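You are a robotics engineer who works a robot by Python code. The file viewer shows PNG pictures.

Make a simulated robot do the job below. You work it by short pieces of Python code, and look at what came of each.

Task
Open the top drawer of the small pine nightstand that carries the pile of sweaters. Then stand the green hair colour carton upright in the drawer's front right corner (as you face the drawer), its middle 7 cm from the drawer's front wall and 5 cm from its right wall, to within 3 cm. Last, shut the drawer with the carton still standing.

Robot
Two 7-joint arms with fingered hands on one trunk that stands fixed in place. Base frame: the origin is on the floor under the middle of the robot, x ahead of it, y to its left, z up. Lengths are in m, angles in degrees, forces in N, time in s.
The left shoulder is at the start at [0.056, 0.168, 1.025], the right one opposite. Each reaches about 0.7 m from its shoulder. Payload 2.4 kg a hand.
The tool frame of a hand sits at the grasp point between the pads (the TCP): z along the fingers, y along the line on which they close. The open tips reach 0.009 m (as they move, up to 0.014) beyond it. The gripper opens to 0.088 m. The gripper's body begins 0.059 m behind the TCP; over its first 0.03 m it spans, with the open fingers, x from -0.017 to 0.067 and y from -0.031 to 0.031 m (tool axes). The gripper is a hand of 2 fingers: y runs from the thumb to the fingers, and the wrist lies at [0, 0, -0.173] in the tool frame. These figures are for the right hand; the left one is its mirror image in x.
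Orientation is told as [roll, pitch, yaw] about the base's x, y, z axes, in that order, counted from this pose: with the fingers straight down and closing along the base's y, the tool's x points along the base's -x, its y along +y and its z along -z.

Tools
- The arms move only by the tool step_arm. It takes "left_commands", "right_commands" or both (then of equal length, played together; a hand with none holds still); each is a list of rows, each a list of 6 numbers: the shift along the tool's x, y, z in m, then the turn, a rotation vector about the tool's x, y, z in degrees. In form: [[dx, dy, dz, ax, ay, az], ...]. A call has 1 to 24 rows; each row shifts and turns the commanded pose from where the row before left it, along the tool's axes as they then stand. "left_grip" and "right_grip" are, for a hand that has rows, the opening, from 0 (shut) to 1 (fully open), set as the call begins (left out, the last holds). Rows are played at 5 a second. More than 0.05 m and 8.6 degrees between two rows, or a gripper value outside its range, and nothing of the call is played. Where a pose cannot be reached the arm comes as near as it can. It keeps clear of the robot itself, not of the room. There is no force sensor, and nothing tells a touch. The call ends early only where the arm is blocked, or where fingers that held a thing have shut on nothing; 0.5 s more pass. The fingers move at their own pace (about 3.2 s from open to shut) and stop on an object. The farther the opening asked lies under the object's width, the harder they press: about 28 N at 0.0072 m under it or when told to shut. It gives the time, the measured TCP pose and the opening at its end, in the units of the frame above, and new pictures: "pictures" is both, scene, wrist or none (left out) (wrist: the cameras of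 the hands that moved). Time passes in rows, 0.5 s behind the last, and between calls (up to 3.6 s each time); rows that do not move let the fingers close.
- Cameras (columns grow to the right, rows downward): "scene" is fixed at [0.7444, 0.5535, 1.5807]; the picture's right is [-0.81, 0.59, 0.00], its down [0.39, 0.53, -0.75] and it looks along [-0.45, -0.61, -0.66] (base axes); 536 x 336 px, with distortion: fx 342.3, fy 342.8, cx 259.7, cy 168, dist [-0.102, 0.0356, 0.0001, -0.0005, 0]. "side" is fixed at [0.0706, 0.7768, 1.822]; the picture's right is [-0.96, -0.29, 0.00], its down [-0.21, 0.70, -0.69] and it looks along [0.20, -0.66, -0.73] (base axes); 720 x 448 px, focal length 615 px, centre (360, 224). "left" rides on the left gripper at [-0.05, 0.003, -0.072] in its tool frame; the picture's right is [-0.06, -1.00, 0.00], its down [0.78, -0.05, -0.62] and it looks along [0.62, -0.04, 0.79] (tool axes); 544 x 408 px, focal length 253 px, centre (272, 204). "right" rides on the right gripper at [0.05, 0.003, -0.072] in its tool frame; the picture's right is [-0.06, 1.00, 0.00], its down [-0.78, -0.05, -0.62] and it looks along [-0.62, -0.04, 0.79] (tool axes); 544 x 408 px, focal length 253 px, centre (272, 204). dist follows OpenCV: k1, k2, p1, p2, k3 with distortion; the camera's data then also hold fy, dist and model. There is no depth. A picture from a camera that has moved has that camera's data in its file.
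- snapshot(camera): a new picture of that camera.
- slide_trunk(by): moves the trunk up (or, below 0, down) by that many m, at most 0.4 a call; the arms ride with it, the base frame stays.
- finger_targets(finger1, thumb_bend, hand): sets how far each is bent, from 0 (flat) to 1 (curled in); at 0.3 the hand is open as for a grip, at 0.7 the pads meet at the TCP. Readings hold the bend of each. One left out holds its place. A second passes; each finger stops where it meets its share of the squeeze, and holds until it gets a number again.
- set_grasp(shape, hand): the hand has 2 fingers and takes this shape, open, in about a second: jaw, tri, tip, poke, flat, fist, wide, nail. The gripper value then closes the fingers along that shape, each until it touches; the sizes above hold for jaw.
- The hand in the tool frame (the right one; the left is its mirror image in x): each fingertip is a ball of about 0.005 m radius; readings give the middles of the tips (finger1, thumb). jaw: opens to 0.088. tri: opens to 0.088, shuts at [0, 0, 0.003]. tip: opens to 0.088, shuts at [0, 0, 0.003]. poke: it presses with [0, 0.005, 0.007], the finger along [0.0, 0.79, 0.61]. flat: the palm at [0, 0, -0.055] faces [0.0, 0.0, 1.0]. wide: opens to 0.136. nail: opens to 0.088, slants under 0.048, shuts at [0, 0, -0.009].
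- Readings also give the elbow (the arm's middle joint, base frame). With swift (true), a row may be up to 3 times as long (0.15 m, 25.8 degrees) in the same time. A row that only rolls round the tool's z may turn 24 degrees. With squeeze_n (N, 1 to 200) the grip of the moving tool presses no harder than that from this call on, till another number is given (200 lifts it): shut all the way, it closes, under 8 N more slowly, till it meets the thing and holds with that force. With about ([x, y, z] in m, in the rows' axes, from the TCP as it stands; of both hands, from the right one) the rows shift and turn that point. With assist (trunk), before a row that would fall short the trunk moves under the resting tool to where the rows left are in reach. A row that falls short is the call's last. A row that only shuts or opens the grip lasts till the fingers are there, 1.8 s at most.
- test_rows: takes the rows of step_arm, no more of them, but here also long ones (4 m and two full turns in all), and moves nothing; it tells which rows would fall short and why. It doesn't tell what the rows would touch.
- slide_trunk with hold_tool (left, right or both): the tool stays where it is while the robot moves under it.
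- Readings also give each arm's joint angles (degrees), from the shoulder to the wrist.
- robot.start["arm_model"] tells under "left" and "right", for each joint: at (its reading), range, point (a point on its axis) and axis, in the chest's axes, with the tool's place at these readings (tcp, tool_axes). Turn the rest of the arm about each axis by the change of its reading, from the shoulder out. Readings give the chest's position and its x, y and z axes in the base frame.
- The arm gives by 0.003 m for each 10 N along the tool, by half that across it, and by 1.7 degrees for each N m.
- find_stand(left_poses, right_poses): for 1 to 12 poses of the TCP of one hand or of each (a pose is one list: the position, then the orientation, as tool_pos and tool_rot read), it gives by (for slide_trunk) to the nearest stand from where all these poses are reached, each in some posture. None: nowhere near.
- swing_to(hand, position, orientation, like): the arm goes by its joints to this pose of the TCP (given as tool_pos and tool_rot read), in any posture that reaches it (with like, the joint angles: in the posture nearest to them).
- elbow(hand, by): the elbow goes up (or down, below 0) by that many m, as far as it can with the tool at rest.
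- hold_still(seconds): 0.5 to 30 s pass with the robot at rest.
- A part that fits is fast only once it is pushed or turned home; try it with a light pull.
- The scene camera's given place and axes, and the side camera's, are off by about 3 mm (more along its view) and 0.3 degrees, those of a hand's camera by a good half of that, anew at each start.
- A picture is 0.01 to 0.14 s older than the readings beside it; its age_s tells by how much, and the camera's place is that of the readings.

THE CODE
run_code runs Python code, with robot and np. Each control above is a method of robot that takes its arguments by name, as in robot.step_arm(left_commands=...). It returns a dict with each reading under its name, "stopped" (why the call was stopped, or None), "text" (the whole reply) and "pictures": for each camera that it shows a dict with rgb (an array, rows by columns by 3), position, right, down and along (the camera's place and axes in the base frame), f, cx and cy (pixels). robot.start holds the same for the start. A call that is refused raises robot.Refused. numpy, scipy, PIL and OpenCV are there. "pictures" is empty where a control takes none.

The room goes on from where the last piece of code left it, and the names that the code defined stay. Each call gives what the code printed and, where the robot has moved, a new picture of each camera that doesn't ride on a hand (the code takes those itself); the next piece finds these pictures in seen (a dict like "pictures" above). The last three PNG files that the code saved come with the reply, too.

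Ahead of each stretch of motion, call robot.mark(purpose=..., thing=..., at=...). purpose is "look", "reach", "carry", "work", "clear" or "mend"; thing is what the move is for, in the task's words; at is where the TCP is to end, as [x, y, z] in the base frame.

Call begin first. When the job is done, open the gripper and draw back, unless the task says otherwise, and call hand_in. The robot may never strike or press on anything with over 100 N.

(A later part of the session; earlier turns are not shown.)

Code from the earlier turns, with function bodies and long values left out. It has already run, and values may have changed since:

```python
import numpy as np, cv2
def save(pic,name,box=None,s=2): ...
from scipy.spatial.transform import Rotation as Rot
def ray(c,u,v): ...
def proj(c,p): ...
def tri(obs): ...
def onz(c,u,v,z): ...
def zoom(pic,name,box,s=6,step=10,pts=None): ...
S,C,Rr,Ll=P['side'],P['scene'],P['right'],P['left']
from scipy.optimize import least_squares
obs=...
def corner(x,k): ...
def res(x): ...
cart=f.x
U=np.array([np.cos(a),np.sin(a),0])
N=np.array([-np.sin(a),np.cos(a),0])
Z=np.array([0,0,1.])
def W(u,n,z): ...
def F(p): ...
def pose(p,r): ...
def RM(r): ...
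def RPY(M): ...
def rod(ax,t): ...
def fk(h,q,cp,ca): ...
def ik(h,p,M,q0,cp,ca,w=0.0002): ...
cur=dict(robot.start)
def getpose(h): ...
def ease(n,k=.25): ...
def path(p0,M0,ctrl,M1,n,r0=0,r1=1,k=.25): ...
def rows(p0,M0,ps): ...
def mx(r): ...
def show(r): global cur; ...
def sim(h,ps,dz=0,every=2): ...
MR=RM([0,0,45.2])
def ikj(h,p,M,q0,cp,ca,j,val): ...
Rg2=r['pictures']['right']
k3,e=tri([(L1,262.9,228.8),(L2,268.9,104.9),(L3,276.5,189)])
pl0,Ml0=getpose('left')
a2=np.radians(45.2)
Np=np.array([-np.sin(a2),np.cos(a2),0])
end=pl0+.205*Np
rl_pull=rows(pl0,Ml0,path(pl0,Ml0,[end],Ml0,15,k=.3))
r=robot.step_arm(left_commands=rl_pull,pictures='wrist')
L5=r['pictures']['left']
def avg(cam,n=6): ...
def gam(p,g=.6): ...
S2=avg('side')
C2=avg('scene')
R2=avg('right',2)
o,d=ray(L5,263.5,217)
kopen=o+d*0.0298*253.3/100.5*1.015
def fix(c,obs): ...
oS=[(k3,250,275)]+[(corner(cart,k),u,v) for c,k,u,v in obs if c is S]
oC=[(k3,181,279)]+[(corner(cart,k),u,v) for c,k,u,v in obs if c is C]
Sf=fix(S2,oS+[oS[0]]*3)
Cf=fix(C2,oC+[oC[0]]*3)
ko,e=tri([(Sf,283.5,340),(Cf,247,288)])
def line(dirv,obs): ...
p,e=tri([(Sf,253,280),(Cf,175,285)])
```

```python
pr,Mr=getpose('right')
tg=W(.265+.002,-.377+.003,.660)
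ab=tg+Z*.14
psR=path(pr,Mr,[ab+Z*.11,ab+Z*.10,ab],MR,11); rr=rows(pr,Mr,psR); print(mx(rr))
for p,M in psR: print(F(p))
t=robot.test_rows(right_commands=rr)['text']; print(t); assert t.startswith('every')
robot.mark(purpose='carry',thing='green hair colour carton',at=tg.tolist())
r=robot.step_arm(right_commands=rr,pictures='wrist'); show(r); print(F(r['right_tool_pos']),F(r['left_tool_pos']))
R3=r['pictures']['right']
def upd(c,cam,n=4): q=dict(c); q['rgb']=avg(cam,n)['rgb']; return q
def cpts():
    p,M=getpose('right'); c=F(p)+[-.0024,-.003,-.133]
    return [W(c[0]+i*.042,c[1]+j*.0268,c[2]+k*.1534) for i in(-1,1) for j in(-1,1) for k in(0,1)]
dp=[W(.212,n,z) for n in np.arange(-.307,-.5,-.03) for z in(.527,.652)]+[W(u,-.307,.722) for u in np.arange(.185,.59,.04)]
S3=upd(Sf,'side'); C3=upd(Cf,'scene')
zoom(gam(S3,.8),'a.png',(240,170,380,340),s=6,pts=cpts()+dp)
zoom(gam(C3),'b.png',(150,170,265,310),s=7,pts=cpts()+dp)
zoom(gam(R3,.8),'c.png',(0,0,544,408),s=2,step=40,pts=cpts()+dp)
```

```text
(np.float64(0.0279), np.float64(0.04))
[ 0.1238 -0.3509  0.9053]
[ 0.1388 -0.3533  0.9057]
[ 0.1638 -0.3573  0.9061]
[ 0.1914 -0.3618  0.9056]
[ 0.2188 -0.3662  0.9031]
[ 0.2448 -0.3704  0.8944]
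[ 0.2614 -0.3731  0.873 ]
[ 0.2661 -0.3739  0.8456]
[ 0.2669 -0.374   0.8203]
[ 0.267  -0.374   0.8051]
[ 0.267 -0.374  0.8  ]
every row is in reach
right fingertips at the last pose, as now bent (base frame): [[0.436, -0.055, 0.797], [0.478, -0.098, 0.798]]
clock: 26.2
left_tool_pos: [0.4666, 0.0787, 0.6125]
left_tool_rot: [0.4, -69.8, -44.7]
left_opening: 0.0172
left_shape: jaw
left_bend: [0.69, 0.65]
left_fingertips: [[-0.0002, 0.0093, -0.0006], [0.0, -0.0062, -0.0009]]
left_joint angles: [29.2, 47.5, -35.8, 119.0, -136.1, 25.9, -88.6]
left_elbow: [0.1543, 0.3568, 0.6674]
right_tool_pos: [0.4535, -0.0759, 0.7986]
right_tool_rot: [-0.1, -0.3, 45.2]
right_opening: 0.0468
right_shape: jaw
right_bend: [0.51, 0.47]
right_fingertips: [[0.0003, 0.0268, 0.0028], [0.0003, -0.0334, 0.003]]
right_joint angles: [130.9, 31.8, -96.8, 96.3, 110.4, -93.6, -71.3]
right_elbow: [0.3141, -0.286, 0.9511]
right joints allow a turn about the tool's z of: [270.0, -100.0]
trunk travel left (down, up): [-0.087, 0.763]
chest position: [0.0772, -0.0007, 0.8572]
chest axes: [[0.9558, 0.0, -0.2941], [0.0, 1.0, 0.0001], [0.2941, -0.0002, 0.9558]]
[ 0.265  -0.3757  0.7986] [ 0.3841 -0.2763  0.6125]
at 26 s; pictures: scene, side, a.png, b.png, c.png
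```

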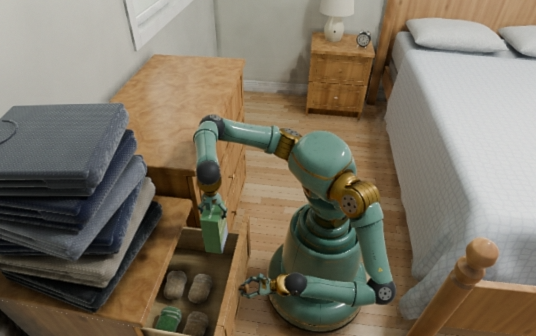

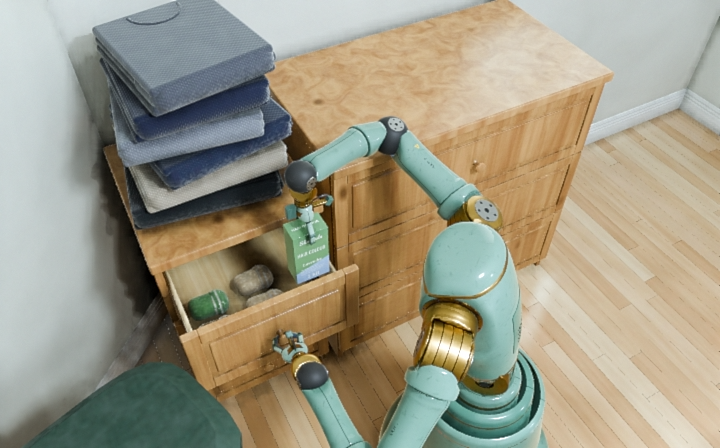

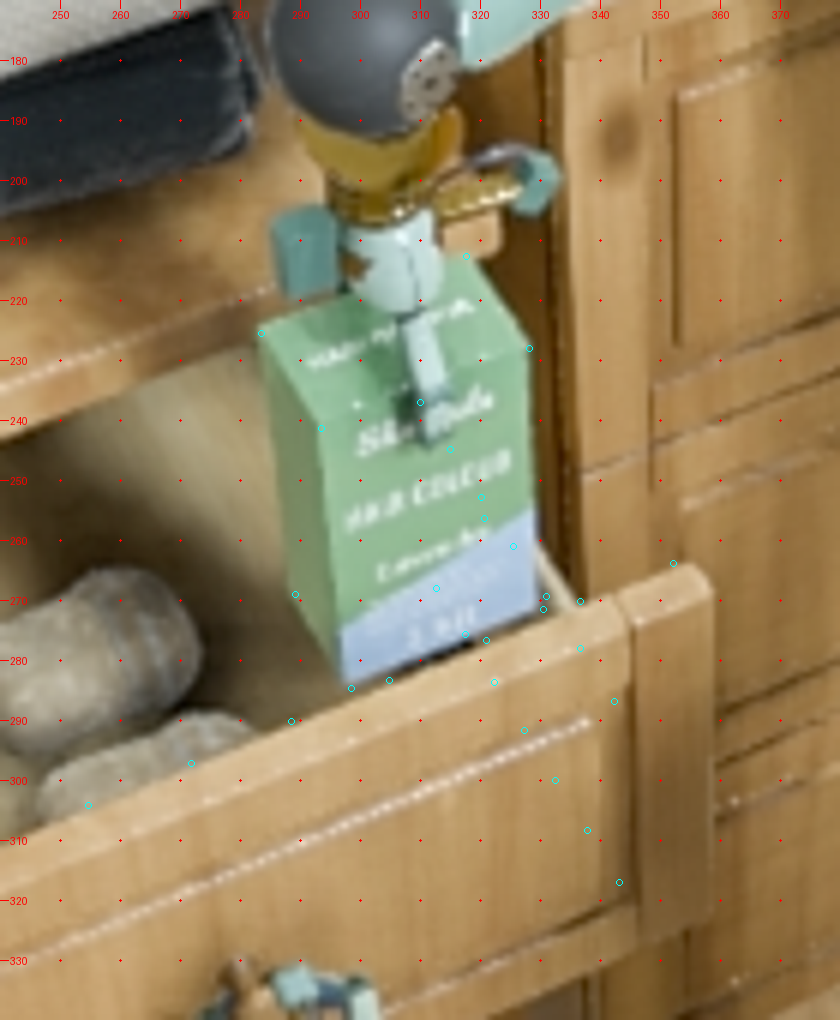

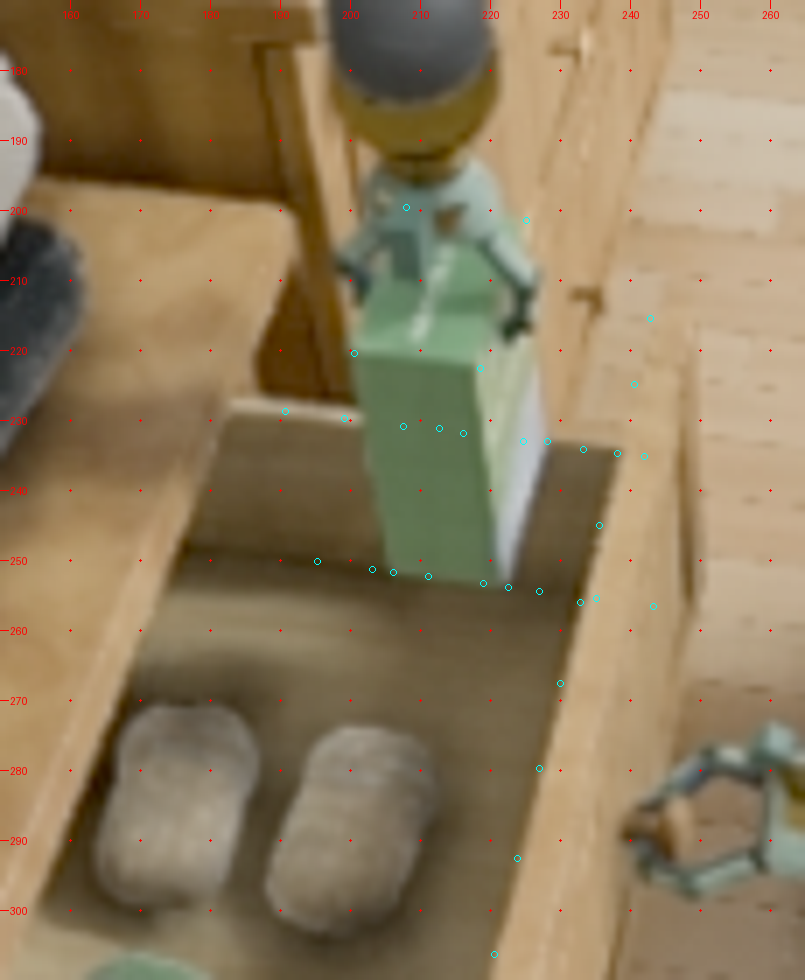

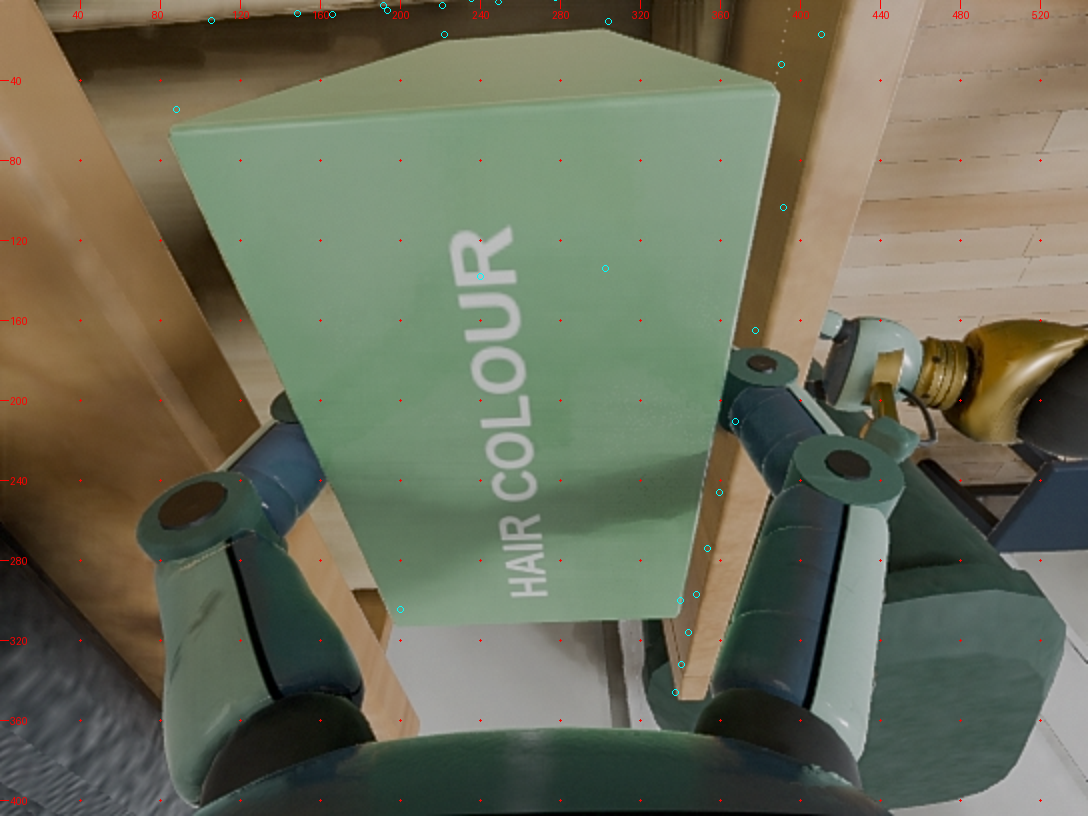

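```python
print(F(onz(R3,414,10,.723)),F(onz(R3,386,165,.723)),F(onz(R3,100,10.5,.652)))
pr,Mr=getpose('right')
tg=pr+N*.004; tg[2]=.659
psR=path(pr,Mr,[tg],MR,12,k=.45); rr=rows(pr,Mr,psR); print(mx(rr))
robot.mark(purpose='carry',thing='green hair colour carton',at=tg.tolist())
r=robot.step_arm(right_commands=rr,pictures='wrist'); show(r); print(F(r['right_tool_pos']),F(tg))
R4=r['pictures']['right']
S4=upd(Sf,'side'); C4=upd(Cf,'scene')
zoom(gam(S4,.8),'a.png',(240,170,380,340),s=6,pts=cpts())
zoom(gam(C4),'b.png',(160,210,250,310),s=10,pts=cpts())
zoom(gam(R4,.8),'c.png',(0,0,544,408),s=2,step=40)
```

```text
[ 0.2223 -0.3067  0.723 ] [ 0.3046 -0.3021  0.723 ] [ 0.212  -0.4912  0.652 ]
(np.float64(0.0211), np.float64(0.05))
clock: 28.4
left_tool_pos: [0.4666, 0.0778, 0.6094]
left_tool_rot: [-0.4, -69.4, -43.7]
left_opening: 0.0156
left_shape: jaw
left_bend: [0.72, 0.66]
left_fingertips: [[0.0002, 0.0061, -0.0005], [-0.0002, -0.0032, -0.0025]]
left_joint angles: [29.3, 46.7, -35.9, 118.5, -136.7, 26.6, -88.3]
left_elbow: [0.1561, 0.3539, 0.6646]
right_tool_pos: [0.4551, -0.0702, 0.7086]
right_tool_rot: [-0.5, -0.7, 45.2]
right_opening: 0.0468
right_shape: jaw
right_bend: [0.51, 0.47]
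right_fingertips: [[0.0003, 0.0268, 0.0028], [0.0003, -0.0334, 0.003]]
right_joint angles: [122.4, 32.3, -103.3, 102.0, 101.0, -82.2, -67.7]
right_elbow: [0.3263, -0.291, 0.9129]
right joints allow a turn about the tool's z of: [260.0, -100.0]
trunk travel left (down, up): [-0.086, 0.763]
chest position: [0.0765, 0.0001, 0.8567]
chest axes: [[0.9558, -0.0002, -0.2939], [0.0, 1.0, -0.0006], [0.2939, 0.0006, 0.9558]]
stopped in row 9 (right hand): the arm was blocked; the commanded pose is now the measured one
[ 0.2702 -0.3729  0.7086] [ 0.265  -0.3717  0.659 ]
at 28 s; pictures: scene, side, a.png, b.png, c.png
```

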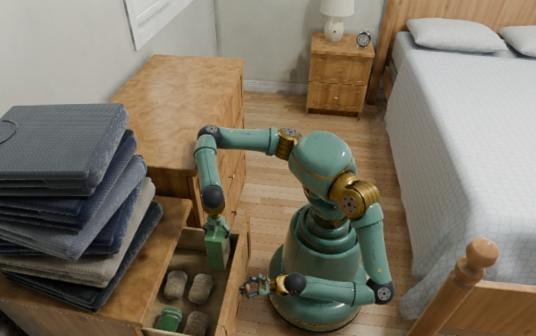

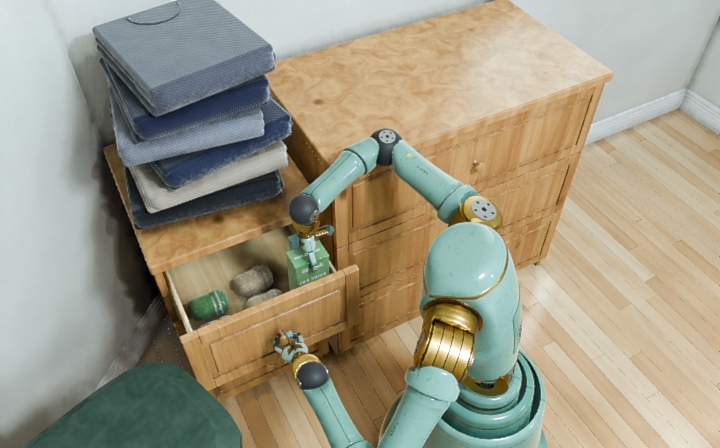

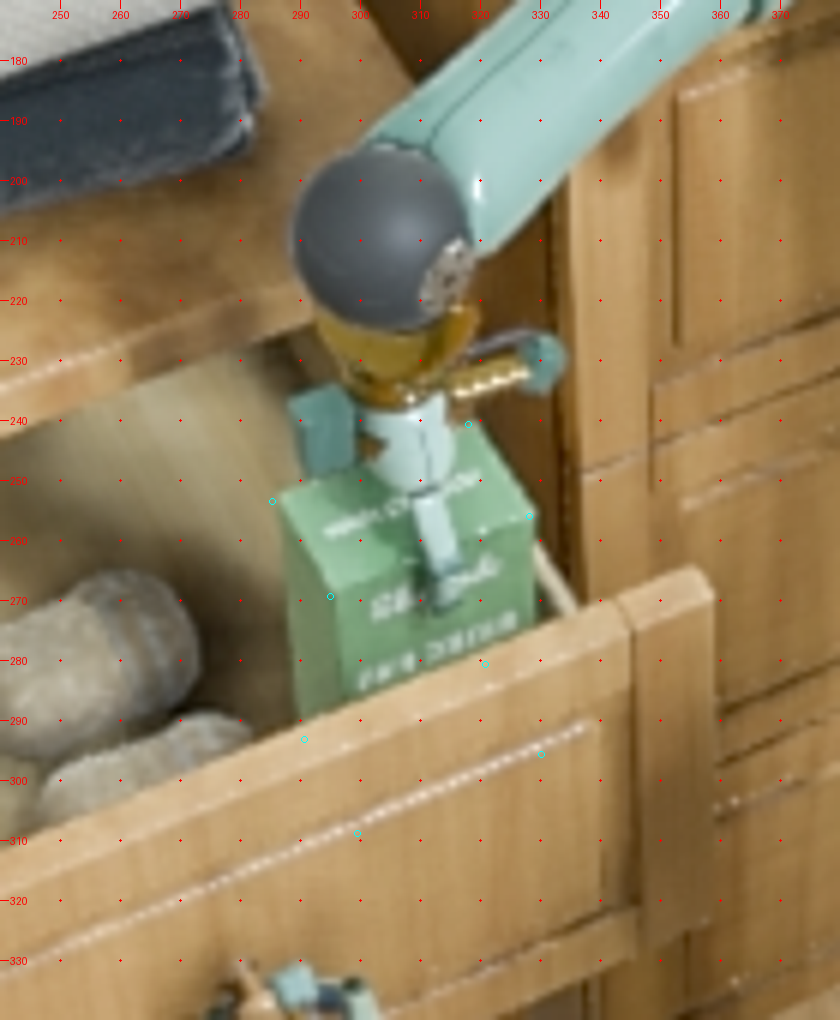

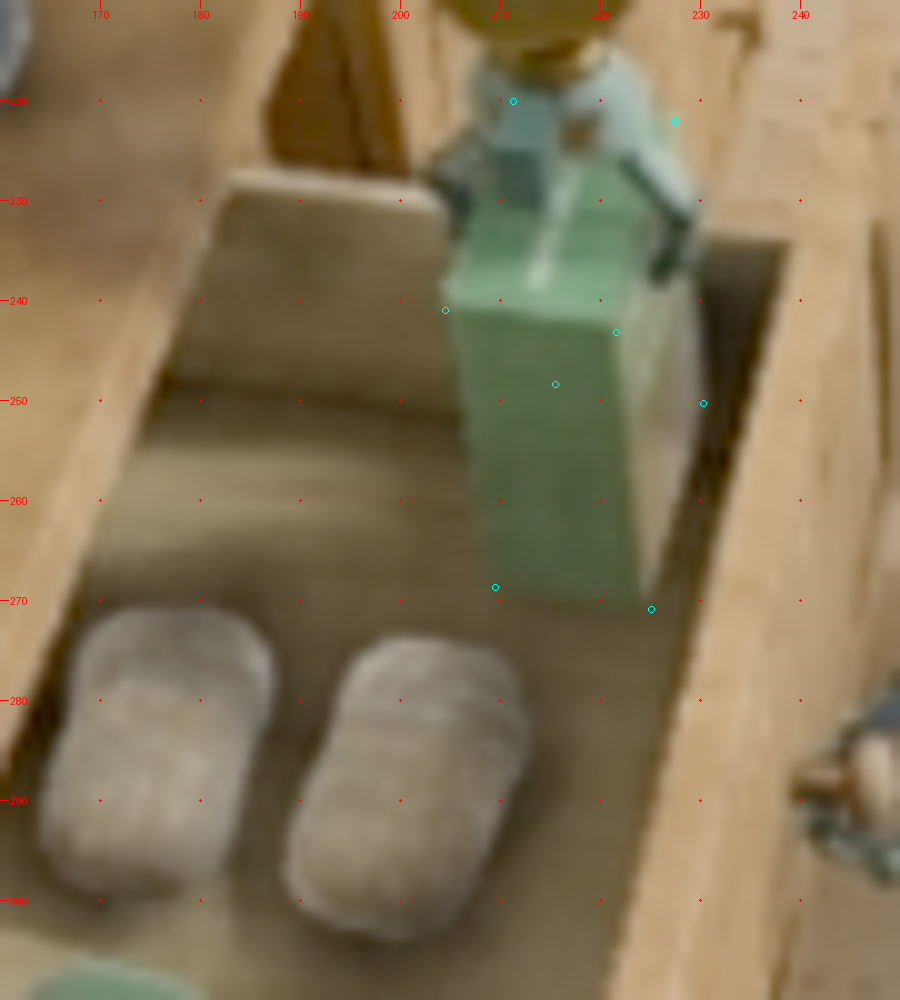

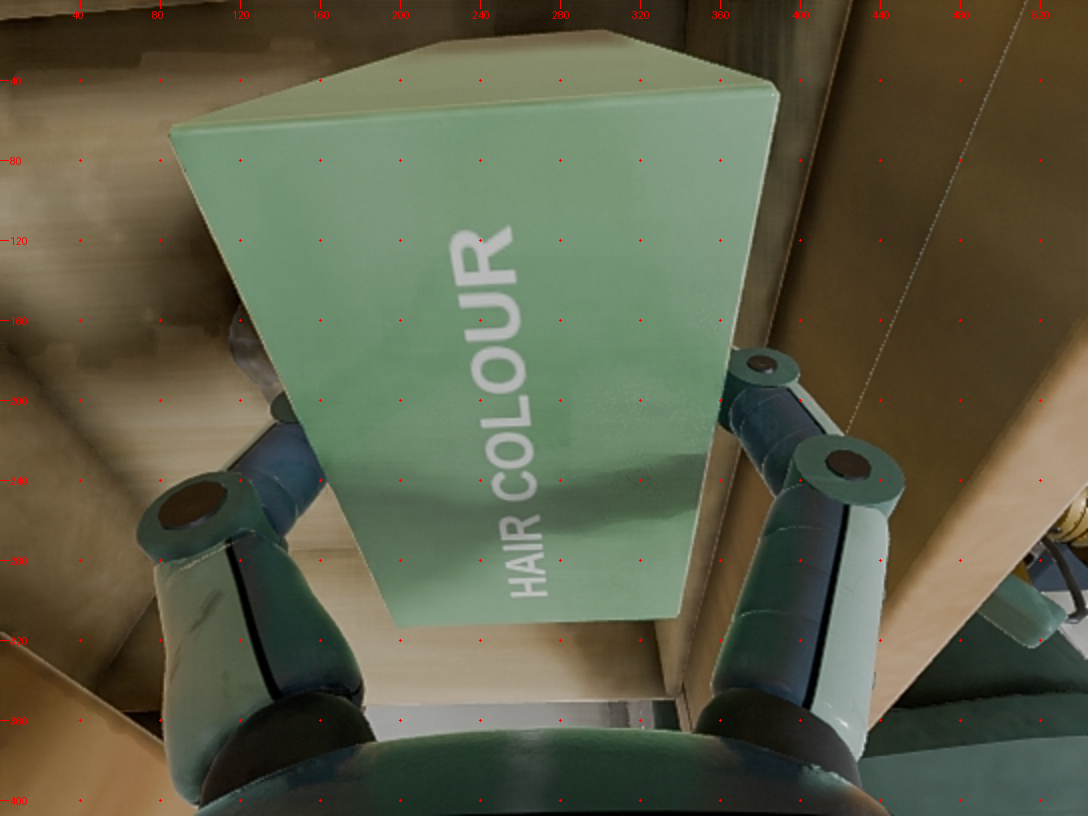

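```python
print('elbow',F(cur['right_elbow']))
for uv in[(150,45),(190,77),(215,97)]: print('dresser edge',F(onz(Rr,*uv,.868)))
ed=[W(u,-.466,.869) for u in np.arange(-.1,.16,.02)]
zoom(S4,'a.png',(320,100,460,220),s=7,pts=ed+[cur['right_elbow']])
zoom(C4,'b.png',(170,100,270,200),s=8,pts=ed+[cur['right_elbow']])
pr,Mr=getpose('right'); cp=np.array(cur['chest position']); ca=cur['chest axes']
q=np.array(cur['right_joint angles'])
for j3 in(-103,-115,-125,-135):
    q,e=ikj('right',pr,MR,q,cp,ca,2,j3); q2,e=ikj('right',tg,MR,q,cp,ca,2,j3)
    print(q.round(),F(fk('right',q,cp,ca)[2][3]),q2.round(),F(fk('right',q2,cp,ca)[2][3]))
print('inner front wall top',F(onz(R4,424,4,.652)),F(onz(R4,386,160,.652)),'floor',F(onz(R4,343,15,.527)),F(onz(R4,327,312,.527)),'left corner top',F(onz(R4,339,348,.652)),F(onz(R4,333,348,.652)))
print('top edge',F(onz(R4,544,160,.722)),F(onz(R4,445,295,.722)))
print('sock',F(onz(R4,115,170,.55)),F(onz(R4,121,152,.55)))
zoom(gam(R4,.5),'c.png',(300,0,480,380),s=3,step=20)
```

```text
elbow [ 0.0227 -0.4366  0.9129]
dresser edge [-0.014  -0.4646  0.868 ]
dresser edge [ 0.0315 -0.4641  0.868 ]
dresser edge [ 0.0634 -0.4637  0.868 ]
[ 121.   32. -103.  100.  101.  -83.  -69.] [ 0.0284 -0.4357  0.9077] [ 114.   33. -103.  102.   94.  -80.  -67.] [ 0.0275 -0.4411  0.875 ]
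[ 130.   29. -115.  100.  109.  -74.  -71.] [ 0.0317 -0.425   0.9407] [ 123.   30. -115.  102.  101.  -71.  -68.] [ 0.0339 -0.4337  0.9086]
[ 138.   25. -125.  100.  116.  -67.  -75.] [ 0.0375 -0.4109  0.9681] [ 130.   26. -125.  102.  107.  -63.  -70.] [ 0.0424 -0.4224  0.9369]
[ 144.   20. -135.  100.  125.  -60.  -79.] [ 0.0467 -0.3911  0.9948] [ 137.   21. -135.  102.  116.  -55.  -74.] [ 0.0544 -0.4052  0.9647]
inner front wall top [ 0.2239 -0.3104  0.652 ] [ 0.2933 -0.3104  0.652 ] floor [ 0.2316 -0.3153  0.527 ] [ 0.6963 -0.2952  0.527 ] left corner top [ 0.5447 -0.3116  0.652 ] [ 0.5444 -0.3187  0.652 ]
top edge [ 0.255  -0.3026  0.722 ] [ 0.3168 -0.3053  0.722 ]
sock [ 0.3477 -0.5459  0.55  ] [ 0.3277 -0.5303  0.55  ]
at 28 s; pictures: a.png, b.png, c.png
```

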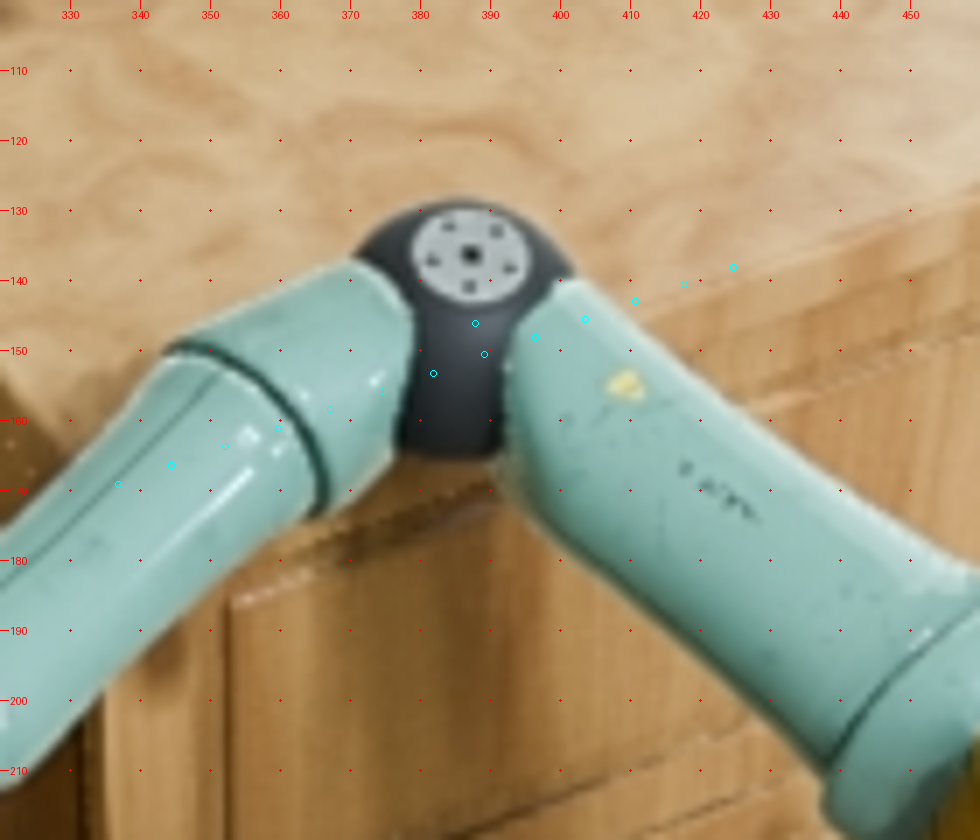

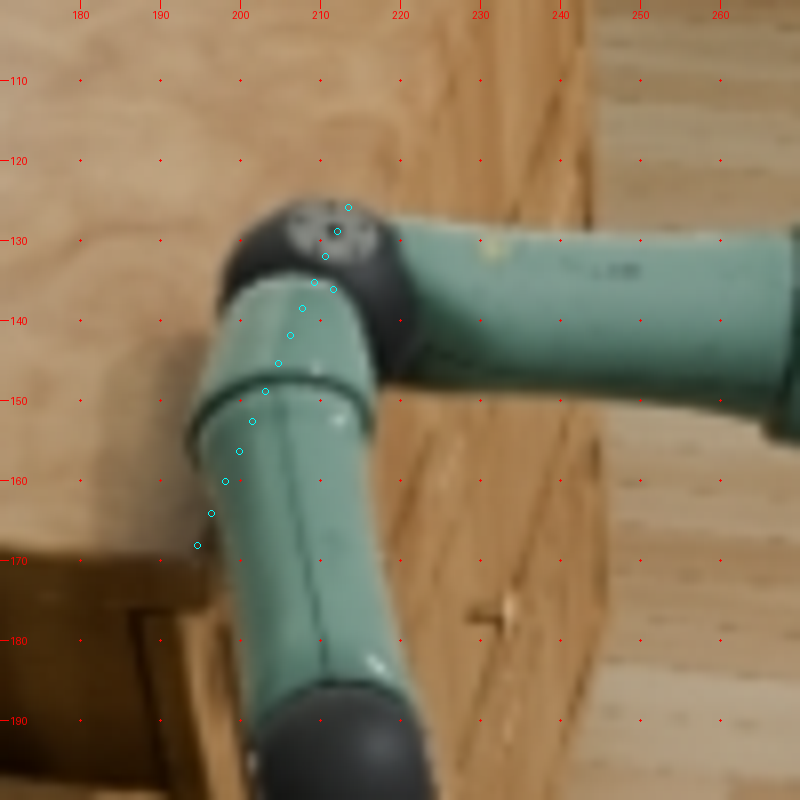

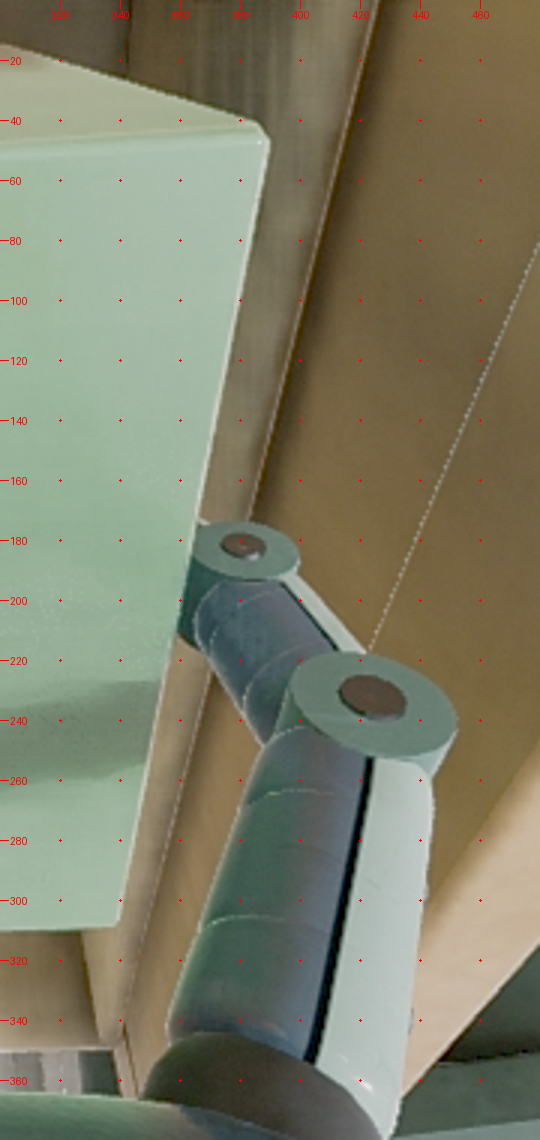

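```python
robot.mark(purpose='mend',thing='green hair colour carton',at=list(cur['right_tool_pos']))
r=robot.elbow(hand='right',by=.08); show(r); print(F(r['right_tool_pos']),F(r['right_elbow']))
R5=robot.snapshot(camera='right')['pictures']['right']
S5=upd(Sf,'side'); C5=upd(Cf,'scene')
zoom(gam(S5,.8),'a.png',(260,220,360,310),s=10,pts=cpts())
zoom(gam(C5),'b.png',(160,210,250,310),s=10,pts=cpts())
zoom(gam(R5,.55),'c.png',(0,0,544,408),s=2,step=40,pts=dp)
```

```text
clock: 29.4
left_tool_pos: [0.4665, 0.0781, 0.6095]
left_tool_rot: [-0.5, -69.3, -43.7]
left_opening: 0.015
left_shape: jaw
left_bend: [0.72, 0.66]
left_fingertips: [[0.0002, 0.0061, -0.0005], [-0.0002, -0.0032, -0.0025]]
left_joint angles: [29.3, 47.0, -36.0, 118.6, -136.3, 26.3, -88.5]
left_elbow: [0.1547, 0.354, 0.6652]
right_tool_pos: [0.4548, -0.0703, 0.7084]
right_tool_rot: [-0.5, -0.6, 45.2]
right_opening: 0.0468
right_shape: jaw
right_bend: [0.51, 0.47]
right_fingertips: [[0.0003, 0.0268, 0.0028], [0.0003, -0.0334, 0.003]]
right_joint angles: [142.7, 23.0, -131.0, 102.2, 119.7, -61.8, -75.4]
right_elbow: [0.3121, -0.2547, 0.9892]
trunk travel left (down, up): [-0.086, 0.763]
chest position: [0.076, 0.0005, 0.8587]
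chest axes: [[0.9557, -0.0002, -0.2943], [0.0001, 1.0, -0.0002], [0.2943, 0.0002, 0.9557]]
[ 0.2699 -0.3727  0.7084] [ 0.0385 -0.401   0.9892]
at 29 s; pictures: scene, side, a.png, b.png, c.png
```

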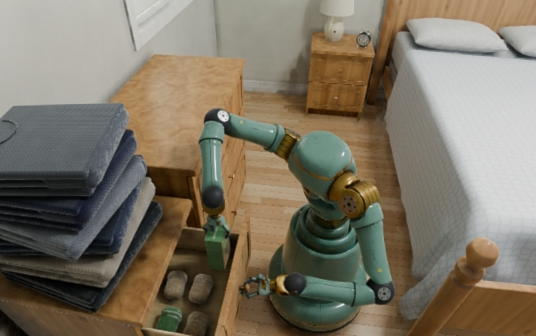

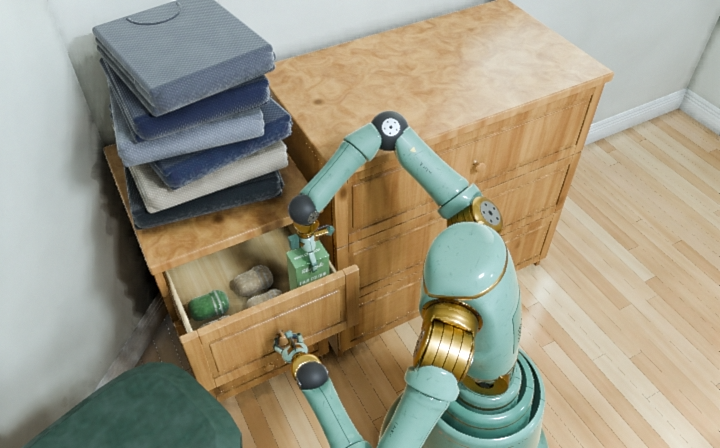

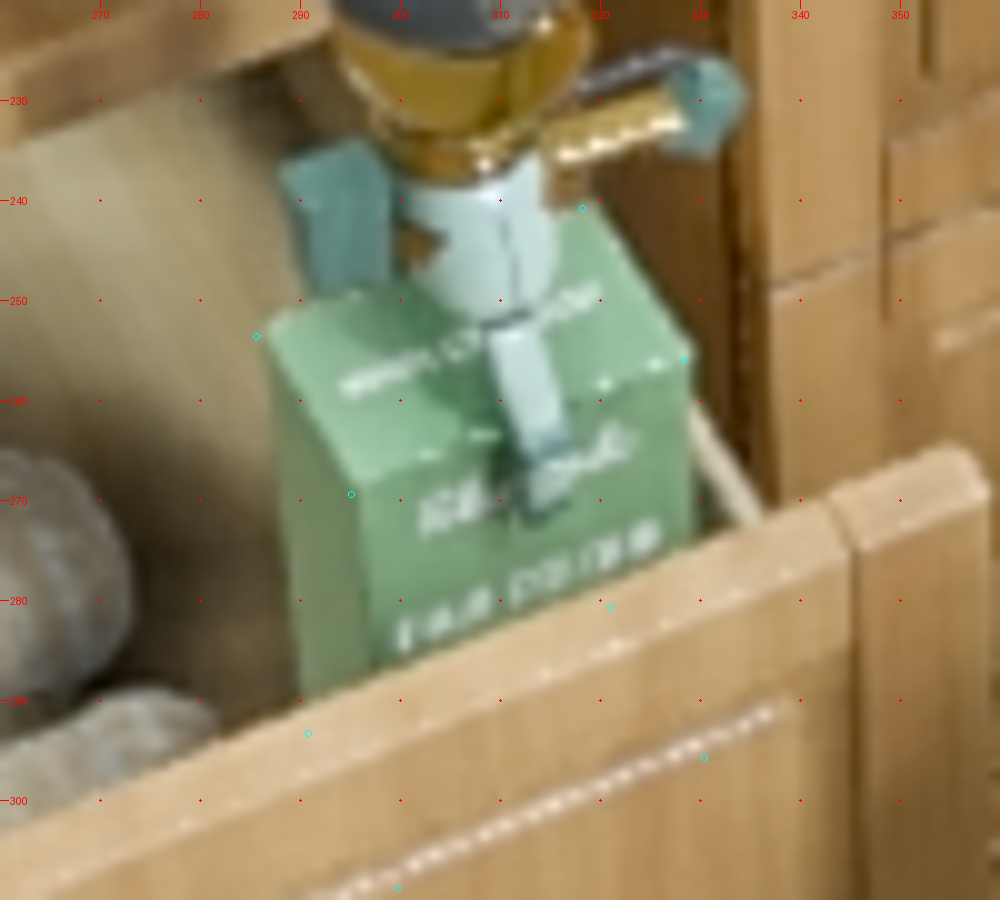

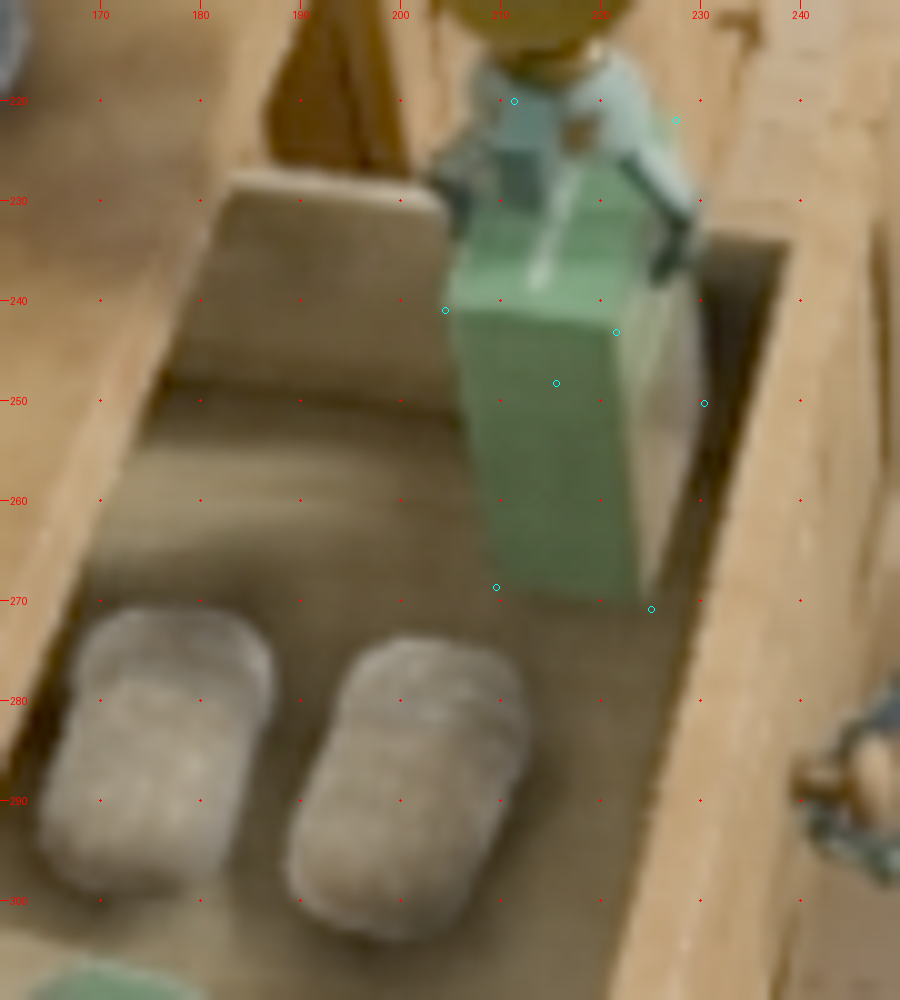

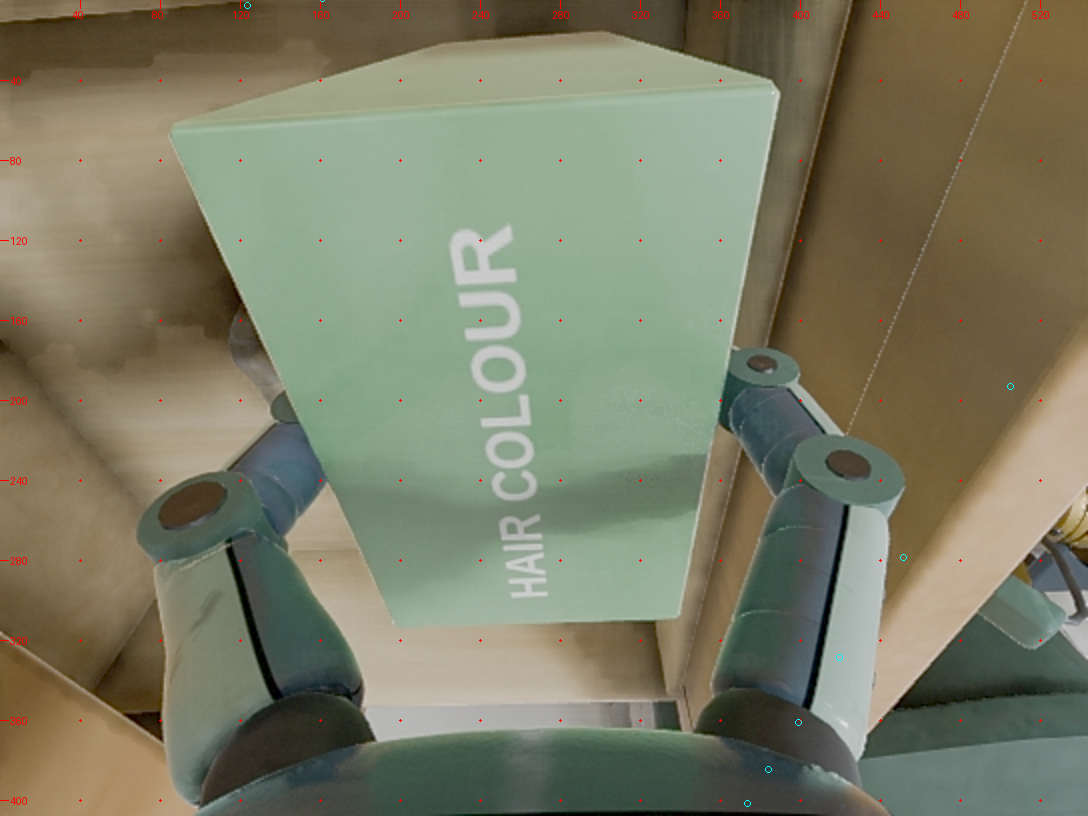

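```python
def onu(c,u,v,uu):
    o,d=ray(c,u,v); return F(o+d*(uu-o@U)/(d@U))
print('left wall floor',onu(R5,170,275,.559),'top',onu(R5,260,348,.559))
pr,Mr=getpose('right')
tg=pr-N*.004-U*.001; tg[2]=.659
psR=path(pr,Mr,[tg],MR,7,k=.45); rr=rows(pr,Mr,psR); print(mx(rr))
robot.mark(purpose='carry',thing='green hair colour carton',at=tg.tolist())
r=robot.step_arm(right_commands=rr,pictures='wrist'); show(r); print(F(r['right_tool_pos']),F(tg),F(r['right_elbow']))
R6=r['pictures']['right']
S6=upd(Sf,'side'); C6=upd(Cf,'scene')
zoom(gam(S6,.8),'a.png',(260,220,360,310),s=10,pts=cpts())
zoom(gam(C6),'b.png',(160,210,250,310),s=10,pts=cpts())
zoom(gam(R6,.55),'c.png',(0,0,544,408),s=2,step=40)
```

```text
left wall floor [ 0.559  -0.5617  0.5287] top [ 0.559  -0.4076  0.6439]
(np.float64(0.0129), np.float64(0.2))
clock: 31.1
left_tool_pos: [0.4663, 0.0781, 0.6094]
left_tool_rot: [-0.6, -69.4, -43.7]
left_opening: 0.0145
left_shape: jaw
left_bend: [0.72, 0.67]
left_fingertips: [[0.0002, 0.0061, -0.0005], [-0.0002, -0.0032, -0.0025]]
left_joint angles: [29.3, 47.1, -35.9, 118.7, -136.3, 26.4, -88.5]
left_elbow: [0.1547, 0.354, 0.6652]
right_tool_pos: [0.457, -0.0741, 0.6592]
right_tool_rot: [0.2, -0.2, 45.3]
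right_opening: 0.0468
right_shape: jaw
right_bend: [0.51, 0.47]
right_fingertips: [[0.0003, 0.0268, 0.0028], [0.0003, -0.0334, 0.003]]
right_joint angles: [130.5, 26.4, -125.1, 101.5, 107.8, -63.2, -71.0]
right_elbow: [0.3299, -0.2679, 0.9399]
right joints allow a turn about the tool's z of: [250.0, -100.0]
trunk travel left (down, up): [-0.086, 0.763]
chest position: [0.0774, -0.0009, 0.8583]
chest axes: [[0.9555, 0.0, -0.2951], [0.0, 1.0, 0.0], [0.2951, 0.0, 0.9555]]
[ 0.2688 -0.377   0.6592] [ 0.2689 -0.3767  0.659 ] [ 0.0416 -0.4229  0.9399]
at 31 s; pictures: scene, side, a.png, b.png, c.png
```

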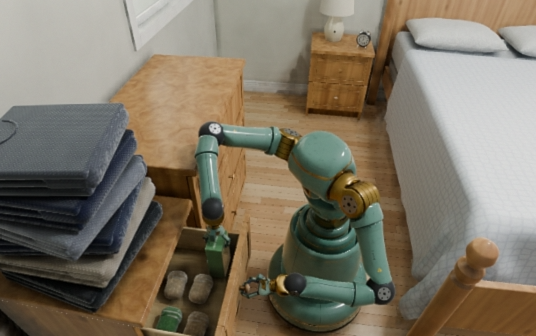

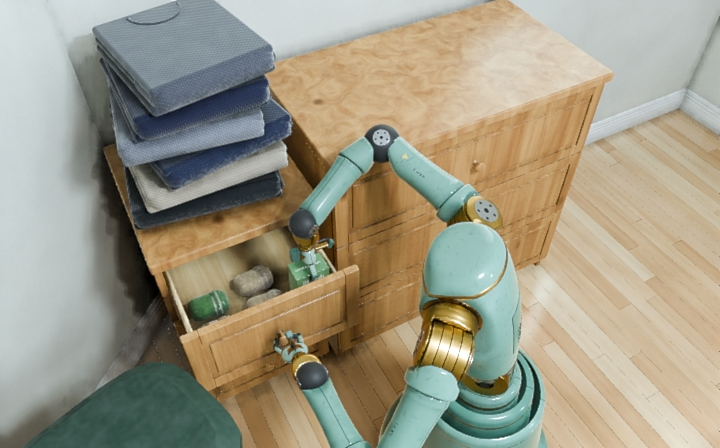

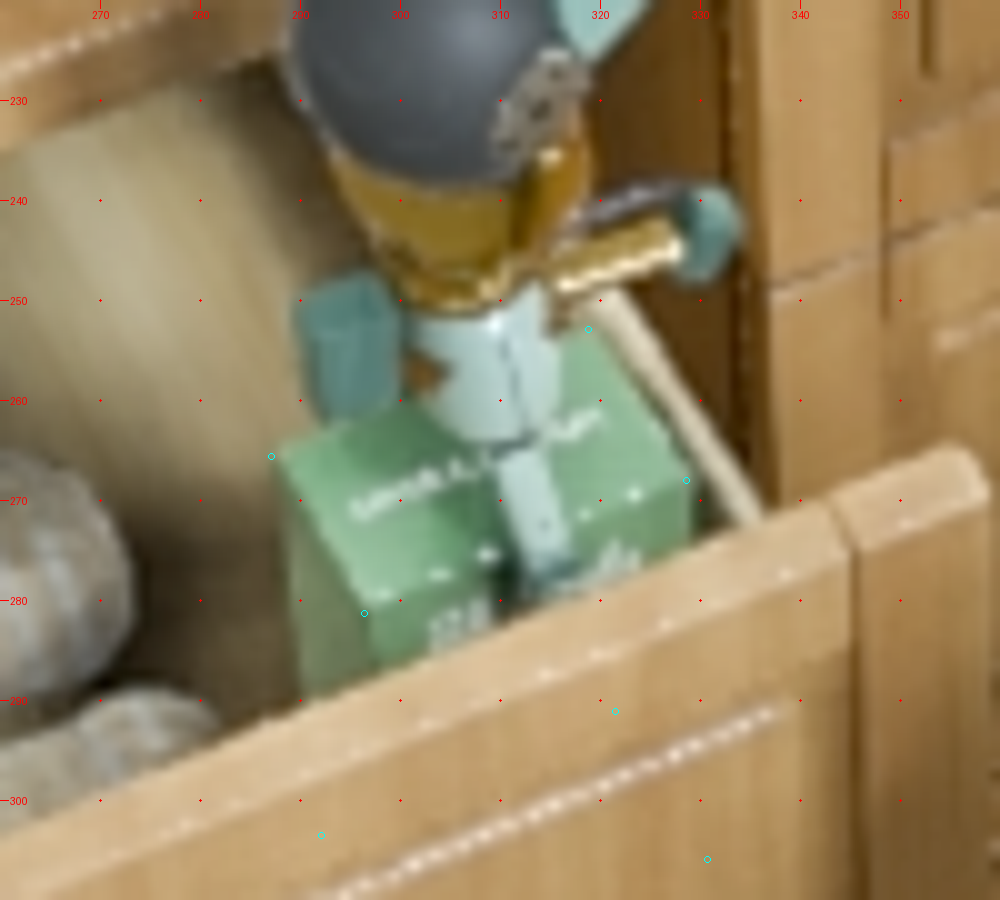

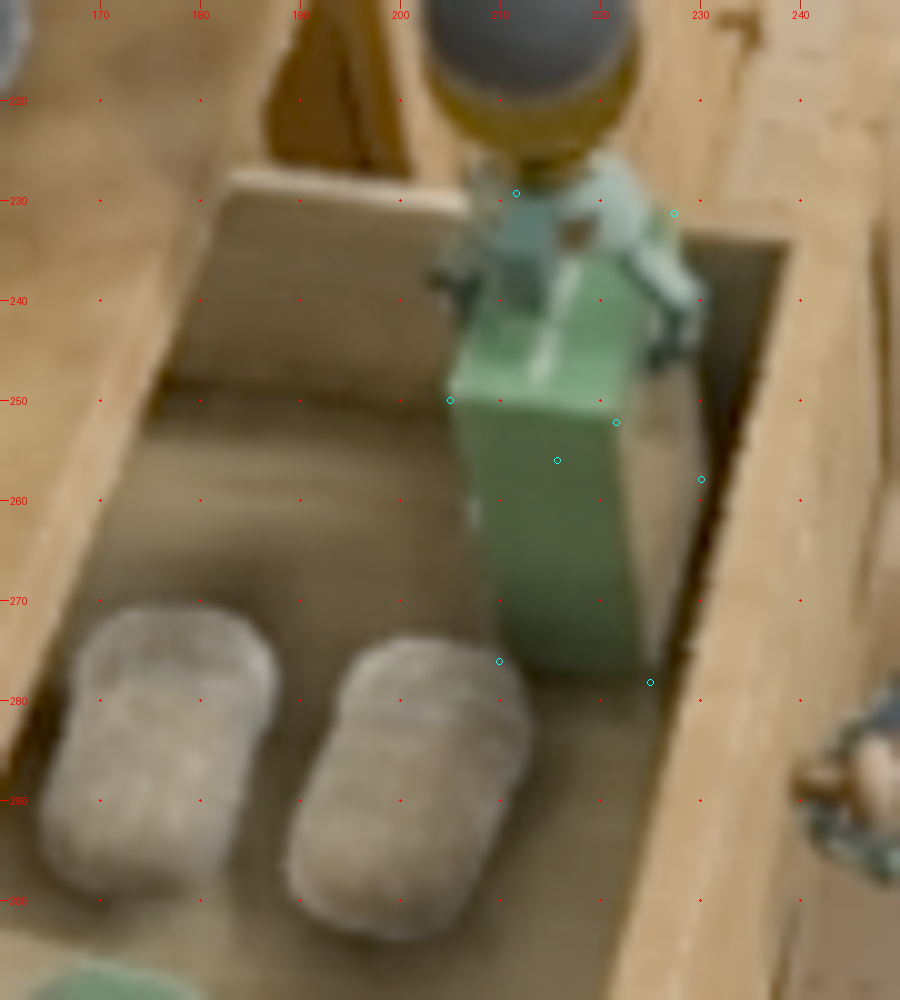

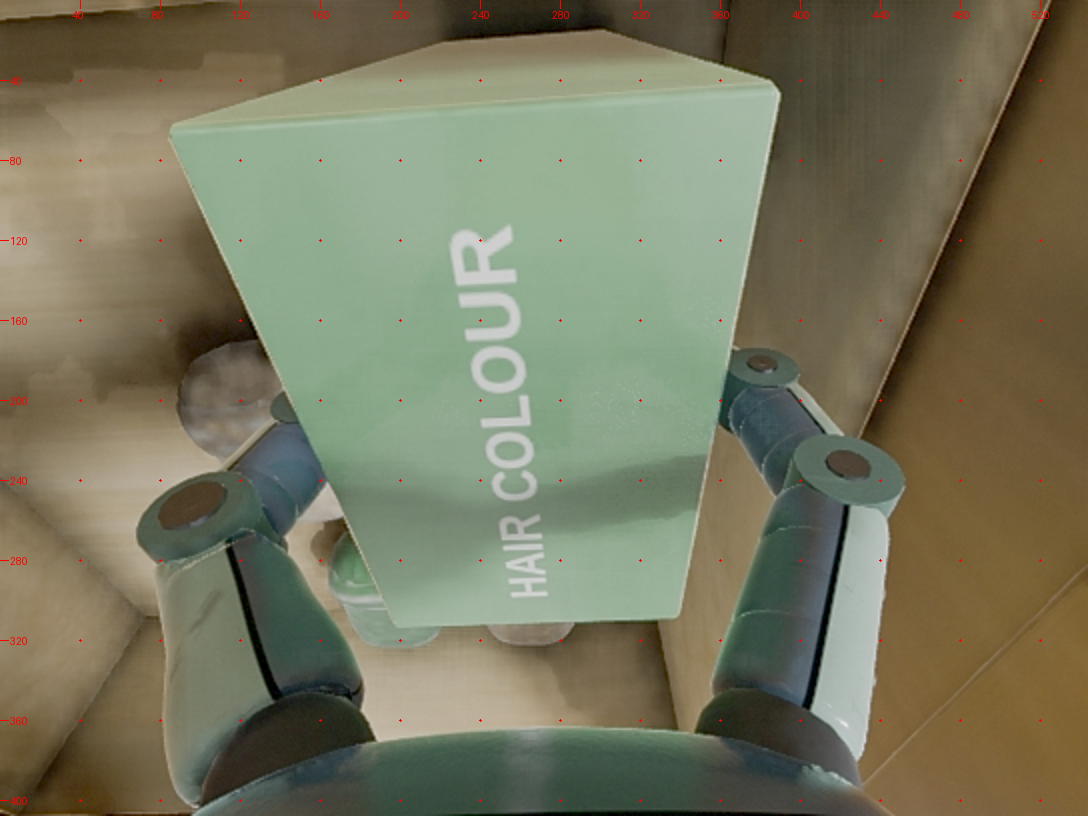

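```python
def prof(c,v0,v1,u0,u1):
    g=c['rgb'].astype(float).mean(2)[v0:v1,u0:u1].mean(0); return dict(zip(range(u0,u1),g.round(0).tolist()))
print(prof(R5,14,22,336,350)); print(prof(R6,14,22,355,369))
print(line(U,[(R5,342.5,18),(R6,362,18)]))
print('left wall floor',onu(R6,175,309,.559),onu(R6,72,308,.559))
print('front wall top',line(U,[(R5,424,4),(R5,386,160),(R6,523,4),(R6,440,200)]))
for nm,c in dict(g=Rg2,r5=R5,r6=R6).items():
    a=cv2.cvtColor(c['rgb'],cv2.COLOR_RGB2GRAY).astype(np.float32)[100:305,205:290]
    if nm=='g': ref=a
    w=np.eye(2,3,dtype=np.float32); cc,w=cv2.findTransformECC(ref-cv2.GaussianBlur(ref,(0,0),4),a-cv2.GaussianBlur(a,(0,0),4),w,cv2.MOTION_AFFINE); print(nm,cc,w.ravel())
zoom(gam(R6,.45),'c.png',(190,0,400,60),s=5,step=20)
zoom(gam(R5,.45),'b.png',(190,0,400,60),s=5,step=20)
```

```text
{336: 19.0, 337: 18.0, 338: 15.0, 339: 14.0, 340: 13.0, 341: 11.0, 342: 7.0, 343: 14.0, 344: 16.0, 345: 18.0, 346: 18.0, 347: 20.0, 348: 21.0, 349: 22.0}
{355: 25.0, 356: 23.0, 357: 21.0, 358: 18.0, 359: 15.0, 360: 12.0, 361: 9.0, 362: 5.0, 363: 8.0, 364: 12.0, 365: 12.0, 366: 13.0, 367: 14.0, 368: 15.0}
(array([ 0.    , -0.3155,  0.5282]), array([0., 0.]))
left wall floor [ 0.559  -0.5371  0.5348] [ 0.559  -0.6978  0.5269]
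front wall top (array([-0.    , -0.3085,  0.648 ]), array([ 0.    , -0.    , -0.0003,  0.0003]))
g 1.0000000868845116 [ 1. -0. -0. -0.  1.  0.]
r5 0.9869103863085327 [ 1.0001 -0.0005  0.299  -0.0023  1.0051 -0.8042]
r6 0.9877839289047341 [ 1.0002 -0.0007  0.3581 -0.0017  1.0025 -0.4011]
at 31 s; pictures: c.png, b.png
```

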